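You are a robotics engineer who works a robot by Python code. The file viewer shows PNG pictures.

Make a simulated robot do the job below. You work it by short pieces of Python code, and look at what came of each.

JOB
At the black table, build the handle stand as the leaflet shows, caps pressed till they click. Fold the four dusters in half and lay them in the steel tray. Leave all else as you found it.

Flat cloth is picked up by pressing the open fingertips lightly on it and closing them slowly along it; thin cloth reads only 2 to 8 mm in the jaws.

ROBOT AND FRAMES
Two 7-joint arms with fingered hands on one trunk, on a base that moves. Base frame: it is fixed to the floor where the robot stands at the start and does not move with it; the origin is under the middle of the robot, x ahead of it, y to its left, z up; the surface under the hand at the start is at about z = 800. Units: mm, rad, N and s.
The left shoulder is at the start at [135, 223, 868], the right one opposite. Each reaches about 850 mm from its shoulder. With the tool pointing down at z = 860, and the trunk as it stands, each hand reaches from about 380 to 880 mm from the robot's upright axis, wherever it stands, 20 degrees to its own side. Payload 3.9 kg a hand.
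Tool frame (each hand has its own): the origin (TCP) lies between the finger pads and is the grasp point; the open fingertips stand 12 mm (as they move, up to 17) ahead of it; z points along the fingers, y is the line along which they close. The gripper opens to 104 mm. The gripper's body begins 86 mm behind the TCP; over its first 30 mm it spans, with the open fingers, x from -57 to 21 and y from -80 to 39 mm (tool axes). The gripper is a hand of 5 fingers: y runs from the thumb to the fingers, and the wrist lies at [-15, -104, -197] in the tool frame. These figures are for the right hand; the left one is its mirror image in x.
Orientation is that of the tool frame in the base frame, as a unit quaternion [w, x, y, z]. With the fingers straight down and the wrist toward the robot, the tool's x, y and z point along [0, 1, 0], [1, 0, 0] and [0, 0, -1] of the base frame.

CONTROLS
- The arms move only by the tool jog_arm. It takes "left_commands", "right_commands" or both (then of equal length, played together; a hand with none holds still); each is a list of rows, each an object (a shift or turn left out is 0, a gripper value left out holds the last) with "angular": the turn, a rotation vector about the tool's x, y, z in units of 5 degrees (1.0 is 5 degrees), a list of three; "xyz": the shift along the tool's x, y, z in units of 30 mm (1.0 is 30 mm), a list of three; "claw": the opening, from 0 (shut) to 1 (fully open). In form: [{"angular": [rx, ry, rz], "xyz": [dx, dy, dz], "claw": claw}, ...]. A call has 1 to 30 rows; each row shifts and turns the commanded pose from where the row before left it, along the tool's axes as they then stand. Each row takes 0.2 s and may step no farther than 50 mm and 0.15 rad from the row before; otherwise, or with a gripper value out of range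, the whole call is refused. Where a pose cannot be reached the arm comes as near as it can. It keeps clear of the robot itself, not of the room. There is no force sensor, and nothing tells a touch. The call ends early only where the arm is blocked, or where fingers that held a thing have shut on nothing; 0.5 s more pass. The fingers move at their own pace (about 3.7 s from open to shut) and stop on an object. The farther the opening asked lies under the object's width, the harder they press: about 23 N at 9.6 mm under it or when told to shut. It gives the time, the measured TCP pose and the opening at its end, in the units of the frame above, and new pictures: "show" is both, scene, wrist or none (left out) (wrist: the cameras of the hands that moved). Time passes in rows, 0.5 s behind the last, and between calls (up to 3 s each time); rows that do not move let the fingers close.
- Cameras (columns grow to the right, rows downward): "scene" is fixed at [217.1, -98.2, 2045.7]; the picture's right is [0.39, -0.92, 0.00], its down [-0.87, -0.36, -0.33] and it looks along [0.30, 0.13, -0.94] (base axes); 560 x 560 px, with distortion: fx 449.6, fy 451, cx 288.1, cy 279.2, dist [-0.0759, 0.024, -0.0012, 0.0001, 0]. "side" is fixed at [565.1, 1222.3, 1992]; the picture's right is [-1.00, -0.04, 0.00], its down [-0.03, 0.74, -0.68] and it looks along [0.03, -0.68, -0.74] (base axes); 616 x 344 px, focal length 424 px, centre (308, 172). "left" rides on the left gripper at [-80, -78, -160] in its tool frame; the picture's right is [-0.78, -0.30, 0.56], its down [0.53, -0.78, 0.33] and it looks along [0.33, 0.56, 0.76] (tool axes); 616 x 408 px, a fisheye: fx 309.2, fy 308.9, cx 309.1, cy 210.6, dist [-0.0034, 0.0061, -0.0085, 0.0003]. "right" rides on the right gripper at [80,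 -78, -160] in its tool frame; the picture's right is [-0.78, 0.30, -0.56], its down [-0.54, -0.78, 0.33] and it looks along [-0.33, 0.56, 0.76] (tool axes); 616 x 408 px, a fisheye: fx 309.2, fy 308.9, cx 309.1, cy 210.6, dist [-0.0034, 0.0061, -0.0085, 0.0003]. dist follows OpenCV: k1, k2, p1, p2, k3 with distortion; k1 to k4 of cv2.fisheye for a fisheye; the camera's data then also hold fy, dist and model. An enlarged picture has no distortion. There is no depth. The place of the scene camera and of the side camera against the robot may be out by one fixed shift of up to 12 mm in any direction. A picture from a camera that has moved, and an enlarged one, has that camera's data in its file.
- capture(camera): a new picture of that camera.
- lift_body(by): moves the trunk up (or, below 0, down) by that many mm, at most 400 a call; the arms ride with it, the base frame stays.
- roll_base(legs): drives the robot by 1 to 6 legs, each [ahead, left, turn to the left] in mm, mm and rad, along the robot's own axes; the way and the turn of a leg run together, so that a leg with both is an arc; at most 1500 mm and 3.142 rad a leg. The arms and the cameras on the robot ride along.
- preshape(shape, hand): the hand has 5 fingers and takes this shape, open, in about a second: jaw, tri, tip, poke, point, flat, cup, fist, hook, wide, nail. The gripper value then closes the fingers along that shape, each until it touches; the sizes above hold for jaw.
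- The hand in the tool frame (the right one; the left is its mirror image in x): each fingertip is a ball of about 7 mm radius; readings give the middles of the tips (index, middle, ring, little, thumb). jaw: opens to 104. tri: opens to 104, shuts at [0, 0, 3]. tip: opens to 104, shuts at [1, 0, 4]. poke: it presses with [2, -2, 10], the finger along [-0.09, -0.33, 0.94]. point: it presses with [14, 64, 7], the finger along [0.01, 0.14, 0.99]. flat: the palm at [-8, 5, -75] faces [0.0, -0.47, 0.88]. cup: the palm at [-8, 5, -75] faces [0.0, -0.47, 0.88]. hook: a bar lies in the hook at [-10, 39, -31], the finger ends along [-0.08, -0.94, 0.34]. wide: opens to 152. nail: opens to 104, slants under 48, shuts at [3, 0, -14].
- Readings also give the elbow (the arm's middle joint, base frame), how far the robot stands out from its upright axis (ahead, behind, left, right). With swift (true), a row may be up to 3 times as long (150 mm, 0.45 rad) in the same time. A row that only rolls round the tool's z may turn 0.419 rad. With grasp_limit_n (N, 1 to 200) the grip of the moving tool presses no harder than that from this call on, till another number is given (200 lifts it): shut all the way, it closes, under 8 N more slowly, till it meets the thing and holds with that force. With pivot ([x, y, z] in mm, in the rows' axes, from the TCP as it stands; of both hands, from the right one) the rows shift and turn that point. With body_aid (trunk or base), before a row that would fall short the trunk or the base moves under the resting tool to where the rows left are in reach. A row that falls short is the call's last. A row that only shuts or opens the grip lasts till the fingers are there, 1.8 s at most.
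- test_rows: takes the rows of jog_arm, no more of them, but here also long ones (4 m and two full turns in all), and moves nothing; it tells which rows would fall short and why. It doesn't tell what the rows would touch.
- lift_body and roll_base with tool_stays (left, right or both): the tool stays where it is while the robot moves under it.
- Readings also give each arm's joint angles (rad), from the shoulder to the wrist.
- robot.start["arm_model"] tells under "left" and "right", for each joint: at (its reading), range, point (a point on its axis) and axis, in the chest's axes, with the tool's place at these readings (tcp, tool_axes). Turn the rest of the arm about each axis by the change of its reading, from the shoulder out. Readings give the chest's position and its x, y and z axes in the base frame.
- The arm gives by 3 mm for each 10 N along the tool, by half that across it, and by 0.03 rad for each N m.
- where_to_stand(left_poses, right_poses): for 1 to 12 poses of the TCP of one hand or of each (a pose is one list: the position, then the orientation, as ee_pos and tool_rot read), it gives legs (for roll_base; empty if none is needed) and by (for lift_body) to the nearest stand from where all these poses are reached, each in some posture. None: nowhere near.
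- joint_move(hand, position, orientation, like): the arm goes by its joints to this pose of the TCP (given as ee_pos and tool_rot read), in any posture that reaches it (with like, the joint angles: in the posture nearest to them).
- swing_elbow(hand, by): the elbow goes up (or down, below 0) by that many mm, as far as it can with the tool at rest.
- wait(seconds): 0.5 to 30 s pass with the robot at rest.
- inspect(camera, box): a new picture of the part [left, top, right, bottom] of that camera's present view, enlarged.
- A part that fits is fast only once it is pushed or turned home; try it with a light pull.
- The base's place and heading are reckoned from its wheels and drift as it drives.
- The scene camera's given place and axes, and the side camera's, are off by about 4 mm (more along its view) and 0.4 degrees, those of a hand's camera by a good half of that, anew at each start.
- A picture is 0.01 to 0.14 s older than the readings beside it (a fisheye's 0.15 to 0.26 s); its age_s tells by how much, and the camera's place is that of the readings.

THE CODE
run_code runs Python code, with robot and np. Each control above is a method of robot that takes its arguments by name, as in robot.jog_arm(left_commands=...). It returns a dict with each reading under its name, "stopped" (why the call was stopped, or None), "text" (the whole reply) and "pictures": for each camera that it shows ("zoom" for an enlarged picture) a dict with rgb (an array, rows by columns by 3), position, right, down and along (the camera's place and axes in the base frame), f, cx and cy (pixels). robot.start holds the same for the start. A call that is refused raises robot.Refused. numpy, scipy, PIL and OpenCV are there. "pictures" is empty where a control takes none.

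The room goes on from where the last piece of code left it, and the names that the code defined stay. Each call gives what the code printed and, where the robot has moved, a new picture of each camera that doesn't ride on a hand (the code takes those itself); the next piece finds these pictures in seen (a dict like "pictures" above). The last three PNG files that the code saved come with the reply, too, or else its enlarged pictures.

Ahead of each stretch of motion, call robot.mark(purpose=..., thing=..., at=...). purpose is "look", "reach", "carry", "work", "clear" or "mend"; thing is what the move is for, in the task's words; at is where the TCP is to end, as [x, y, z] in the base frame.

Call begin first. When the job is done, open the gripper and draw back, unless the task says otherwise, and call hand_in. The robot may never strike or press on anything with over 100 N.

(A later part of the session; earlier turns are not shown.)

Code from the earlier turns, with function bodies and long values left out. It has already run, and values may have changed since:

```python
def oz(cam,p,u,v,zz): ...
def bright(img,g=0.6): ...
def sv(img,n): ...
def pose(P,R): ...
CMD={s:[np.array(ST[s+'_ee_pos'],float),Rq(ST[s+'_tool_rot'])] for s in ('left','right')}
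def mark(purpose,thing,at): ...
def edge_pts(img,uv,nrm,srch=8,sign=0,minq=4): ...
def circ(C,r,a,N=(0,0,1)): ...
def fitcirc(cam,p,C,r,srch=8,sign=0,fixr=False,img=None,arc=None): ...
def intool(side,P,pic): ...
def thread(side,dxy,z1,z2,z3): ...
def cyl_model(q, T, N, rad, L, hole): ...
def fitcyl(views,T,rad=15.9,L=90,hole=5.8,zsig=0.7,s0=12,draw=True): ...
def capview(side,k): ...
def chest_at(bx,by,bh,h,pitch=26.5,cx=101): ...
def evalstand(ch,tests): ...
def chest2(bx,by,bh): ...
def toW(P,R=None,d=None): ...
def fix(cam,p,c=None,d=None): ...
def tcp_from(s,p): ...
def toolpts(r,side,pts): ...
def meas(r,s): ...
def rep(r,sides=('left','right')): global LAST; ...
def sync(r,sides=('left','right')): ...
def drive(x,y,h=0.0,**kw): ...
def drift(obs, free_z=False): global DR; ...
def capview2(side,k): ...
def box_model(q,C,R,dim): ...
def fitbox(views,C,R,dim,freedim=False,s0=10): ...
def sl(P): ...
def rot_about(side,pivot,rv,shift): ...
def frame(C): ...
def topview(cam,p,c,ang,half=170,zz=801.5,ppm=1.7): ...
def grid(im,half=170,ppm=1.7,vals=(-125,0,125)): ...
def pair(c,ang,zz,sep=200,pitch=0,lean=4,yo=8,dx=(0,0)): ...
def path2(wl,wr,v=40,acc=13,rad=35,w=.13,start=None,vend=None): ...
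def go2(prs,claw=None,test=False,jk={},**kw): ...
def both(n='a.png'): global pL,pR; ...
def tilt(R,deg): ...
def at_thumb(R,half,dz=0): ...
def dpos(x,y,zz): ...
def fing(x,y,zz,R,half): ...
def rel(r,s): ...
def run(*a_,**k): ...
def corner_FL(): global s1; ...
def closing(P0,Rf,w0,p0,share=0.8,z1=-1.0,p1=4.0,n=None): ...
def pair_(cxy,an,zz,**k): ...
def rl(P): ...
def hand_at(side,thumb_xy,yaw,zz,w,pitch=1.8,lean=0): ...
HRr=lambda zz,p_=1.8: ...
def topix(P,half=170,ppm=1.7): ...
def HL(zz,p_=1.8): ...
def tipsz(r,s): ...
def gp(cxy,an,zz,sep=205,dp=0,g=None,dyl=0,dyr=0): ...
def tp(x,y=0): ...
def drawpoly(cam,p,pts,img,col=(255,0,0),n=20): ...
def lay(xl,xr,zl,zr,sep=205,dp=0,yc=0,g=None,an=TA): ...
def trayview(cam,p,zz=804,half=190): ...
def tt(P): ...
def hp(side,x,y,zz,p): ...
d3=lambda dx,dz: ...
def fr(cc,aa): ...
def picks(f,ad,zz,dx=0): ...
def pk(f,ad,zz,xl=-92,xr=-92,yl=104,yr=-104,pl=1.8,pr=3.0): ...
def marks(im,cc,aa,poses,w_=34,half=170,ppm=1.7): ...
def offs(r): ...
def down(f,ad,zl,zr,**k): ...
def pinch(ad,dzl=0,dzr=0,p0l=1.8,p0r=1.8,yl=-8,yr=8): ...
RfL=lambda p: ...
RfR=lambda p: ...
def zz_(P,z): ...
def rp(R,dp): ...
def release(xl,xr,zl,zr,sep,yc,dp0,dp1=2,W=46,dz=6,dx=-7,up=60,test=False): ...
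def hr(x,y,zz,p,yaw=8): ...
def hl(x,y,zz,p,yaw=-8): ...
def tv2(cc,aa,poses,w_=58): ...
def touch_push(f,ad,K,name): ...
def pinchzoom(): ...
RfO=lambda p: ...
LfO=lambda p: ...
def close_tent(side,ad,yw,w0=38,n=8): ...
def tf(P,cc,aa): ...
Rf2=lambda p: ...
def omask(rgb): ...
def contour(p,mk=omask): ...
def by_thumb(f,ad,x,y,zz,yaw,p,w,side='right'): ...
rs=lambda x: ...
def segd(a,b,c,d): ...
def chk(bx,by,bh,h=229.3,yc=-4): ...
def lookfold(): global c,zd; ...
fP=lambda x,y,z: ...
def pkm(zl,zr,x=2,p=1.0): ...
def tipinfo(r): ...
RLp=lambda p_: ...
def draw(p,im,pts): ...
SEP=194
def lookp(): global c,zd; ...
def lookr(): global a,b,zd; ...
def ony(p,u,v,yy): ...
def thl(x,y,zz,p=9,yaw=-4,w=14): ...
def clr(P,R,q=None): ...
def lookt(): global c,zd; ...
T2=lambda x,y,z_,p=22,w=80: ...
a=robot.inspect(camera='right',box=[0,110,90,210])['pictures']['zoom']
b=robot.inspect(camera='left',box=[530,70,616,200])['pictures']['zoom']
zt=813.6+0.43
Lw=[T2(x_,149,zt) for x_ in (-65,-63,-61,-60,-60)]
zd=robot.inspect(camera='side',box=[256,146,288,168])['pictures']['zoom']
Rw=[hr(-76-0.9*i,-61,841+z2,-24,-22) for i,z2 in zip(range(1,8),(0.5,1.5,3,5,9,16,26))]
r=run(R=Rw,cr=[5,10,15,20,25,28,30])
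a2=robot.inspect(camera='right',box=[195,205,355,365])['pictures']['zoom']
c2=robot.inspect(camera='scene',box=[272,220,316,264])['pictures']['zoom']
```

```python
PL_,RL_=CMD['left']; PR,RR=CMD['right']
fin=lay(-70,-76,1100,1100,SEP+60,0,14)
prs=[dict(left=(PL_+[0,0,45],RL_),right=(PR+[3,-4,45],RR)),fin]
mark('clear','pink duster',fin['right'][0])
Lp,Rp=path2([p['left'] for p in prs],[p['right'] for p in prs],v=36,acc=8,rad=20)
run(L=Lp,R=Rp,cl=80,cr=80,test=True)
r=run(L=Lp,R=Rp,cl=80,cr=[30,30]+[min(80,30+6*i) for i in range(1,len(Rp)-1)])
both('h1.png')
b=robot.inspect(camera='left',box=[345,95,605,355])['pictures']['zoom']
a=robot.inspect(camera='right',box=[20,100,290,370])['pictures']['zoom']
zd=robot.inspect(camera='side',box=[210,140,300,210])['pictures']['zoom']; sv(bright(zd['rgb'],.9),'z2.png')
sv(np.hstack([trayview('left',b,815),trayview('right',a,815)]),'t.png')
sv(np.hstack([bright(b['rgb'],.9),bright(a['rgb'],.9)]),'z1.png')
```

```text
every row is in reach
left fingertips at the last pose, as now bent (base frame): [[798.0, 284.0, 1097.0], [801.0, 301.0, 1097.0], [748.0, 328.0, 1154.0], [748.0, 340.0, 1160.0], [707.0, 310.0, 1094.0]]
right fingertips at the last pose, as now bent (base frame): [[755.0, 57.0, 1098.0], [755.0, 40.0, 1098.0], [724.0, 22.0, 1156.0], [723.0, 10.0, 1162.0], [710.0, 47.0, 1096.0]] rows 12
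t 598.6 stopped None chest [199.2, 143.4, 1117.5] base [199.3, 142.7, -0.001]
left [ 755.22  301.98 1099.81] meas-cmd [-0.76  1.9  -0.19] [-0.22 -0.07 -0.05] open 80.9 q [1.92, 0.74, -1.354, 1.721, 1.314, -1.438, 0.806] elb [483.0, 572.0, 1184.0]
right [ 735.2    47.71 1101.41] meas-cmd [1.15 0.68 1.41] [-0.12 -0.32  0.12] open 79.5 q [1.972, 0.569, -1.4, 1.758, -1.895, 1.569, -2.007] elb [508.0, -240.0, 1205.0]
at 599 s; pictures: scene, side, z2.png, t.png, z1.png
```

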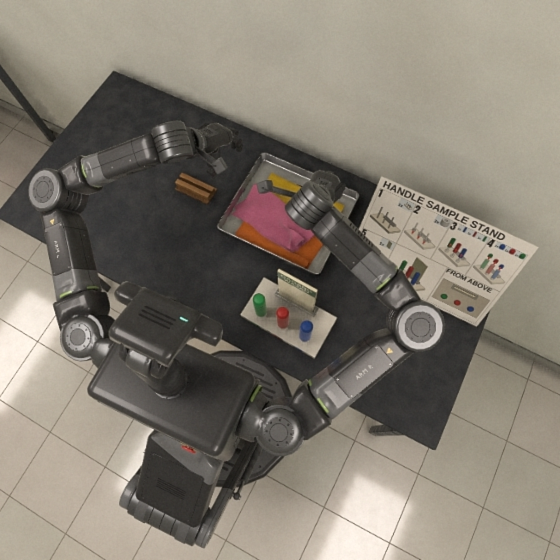

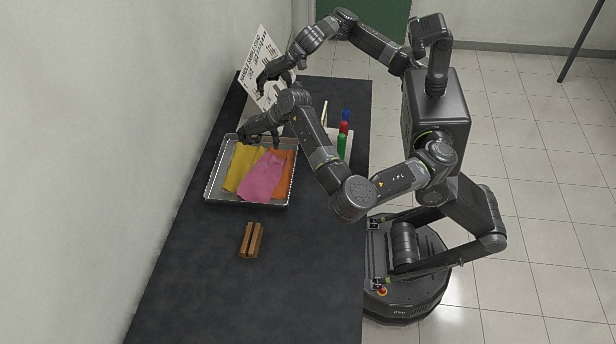

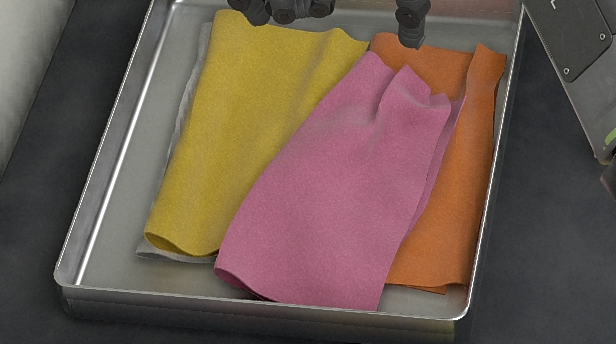

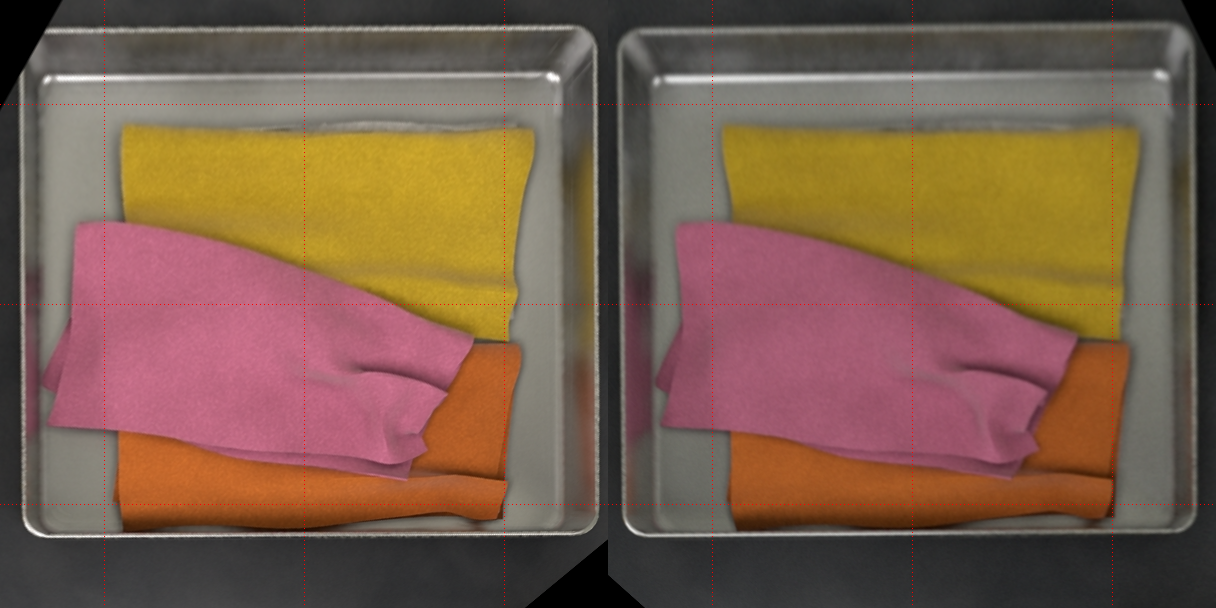

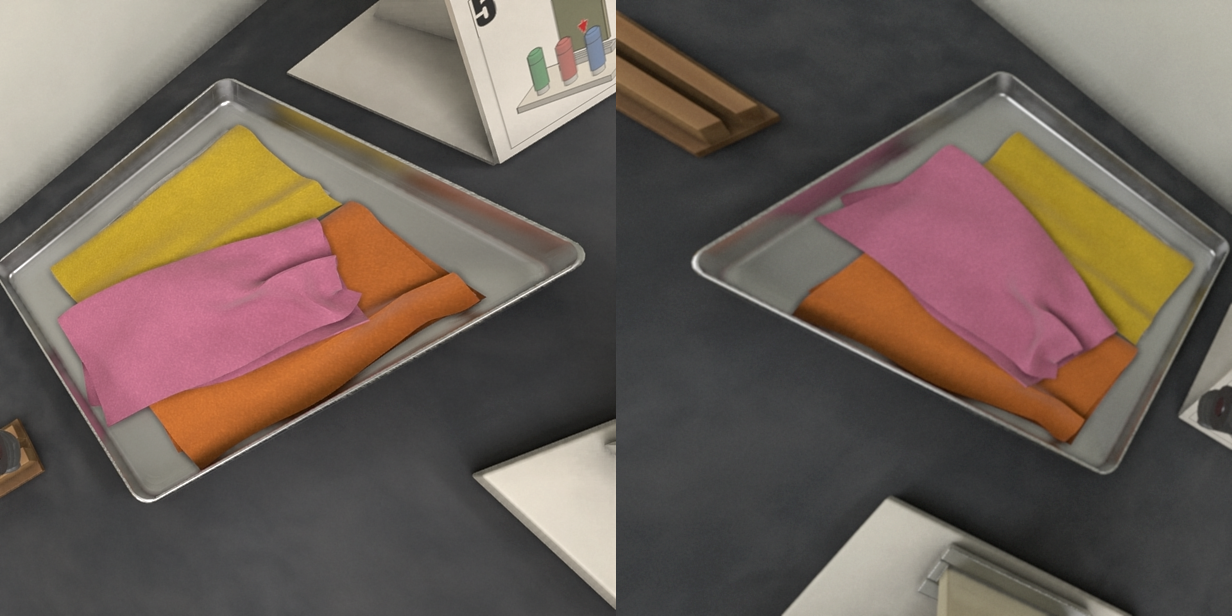

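```python
s1=robot.inspect(camera='scene',box=[235,262,345,362])['pictures']['zoom']
s2=robot.inspect(camera='left',box=[520,0,616,160])['pictures']['zoom']
now=robot.capture(camera='scene')['pictures']['scene']; st=robot.start['pictures']['scene']
sv(np.hstack([st['rgb'],now['rgb']]),'z1.png'); sv(np.hstack([rs(s1),rs(s2)]),'z2.png')
s3=robot.inspect(camera='side',box=[300,90,370,180])['pictures']['zoom']; sv(s3['rgb'],'t.png')
```

```text
at 599 s; pictures: z1.png, z2.png, t.png
```

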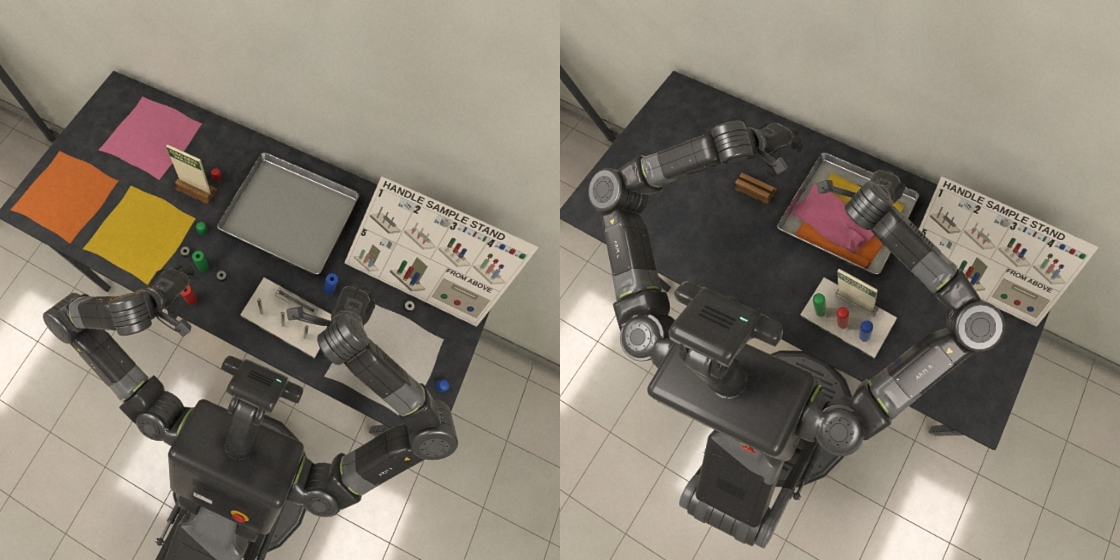

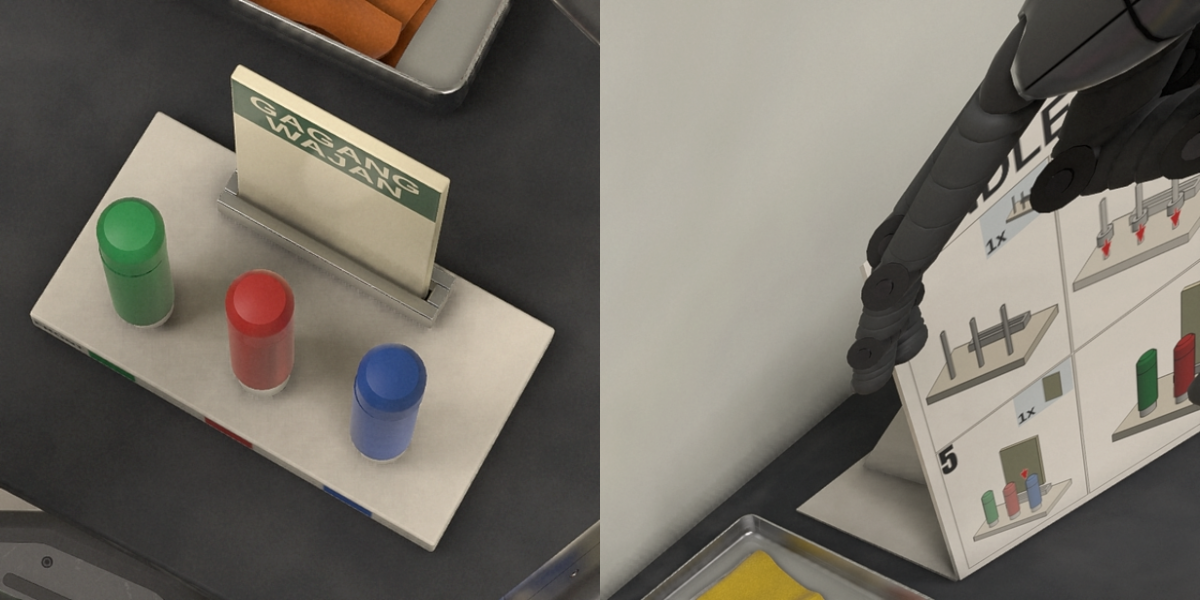

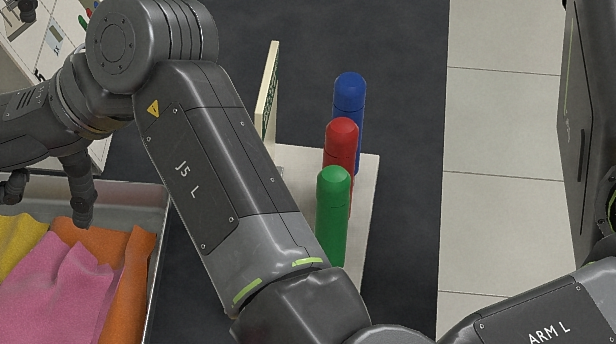

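Request:
hand_in()

```text
Handed in.
```

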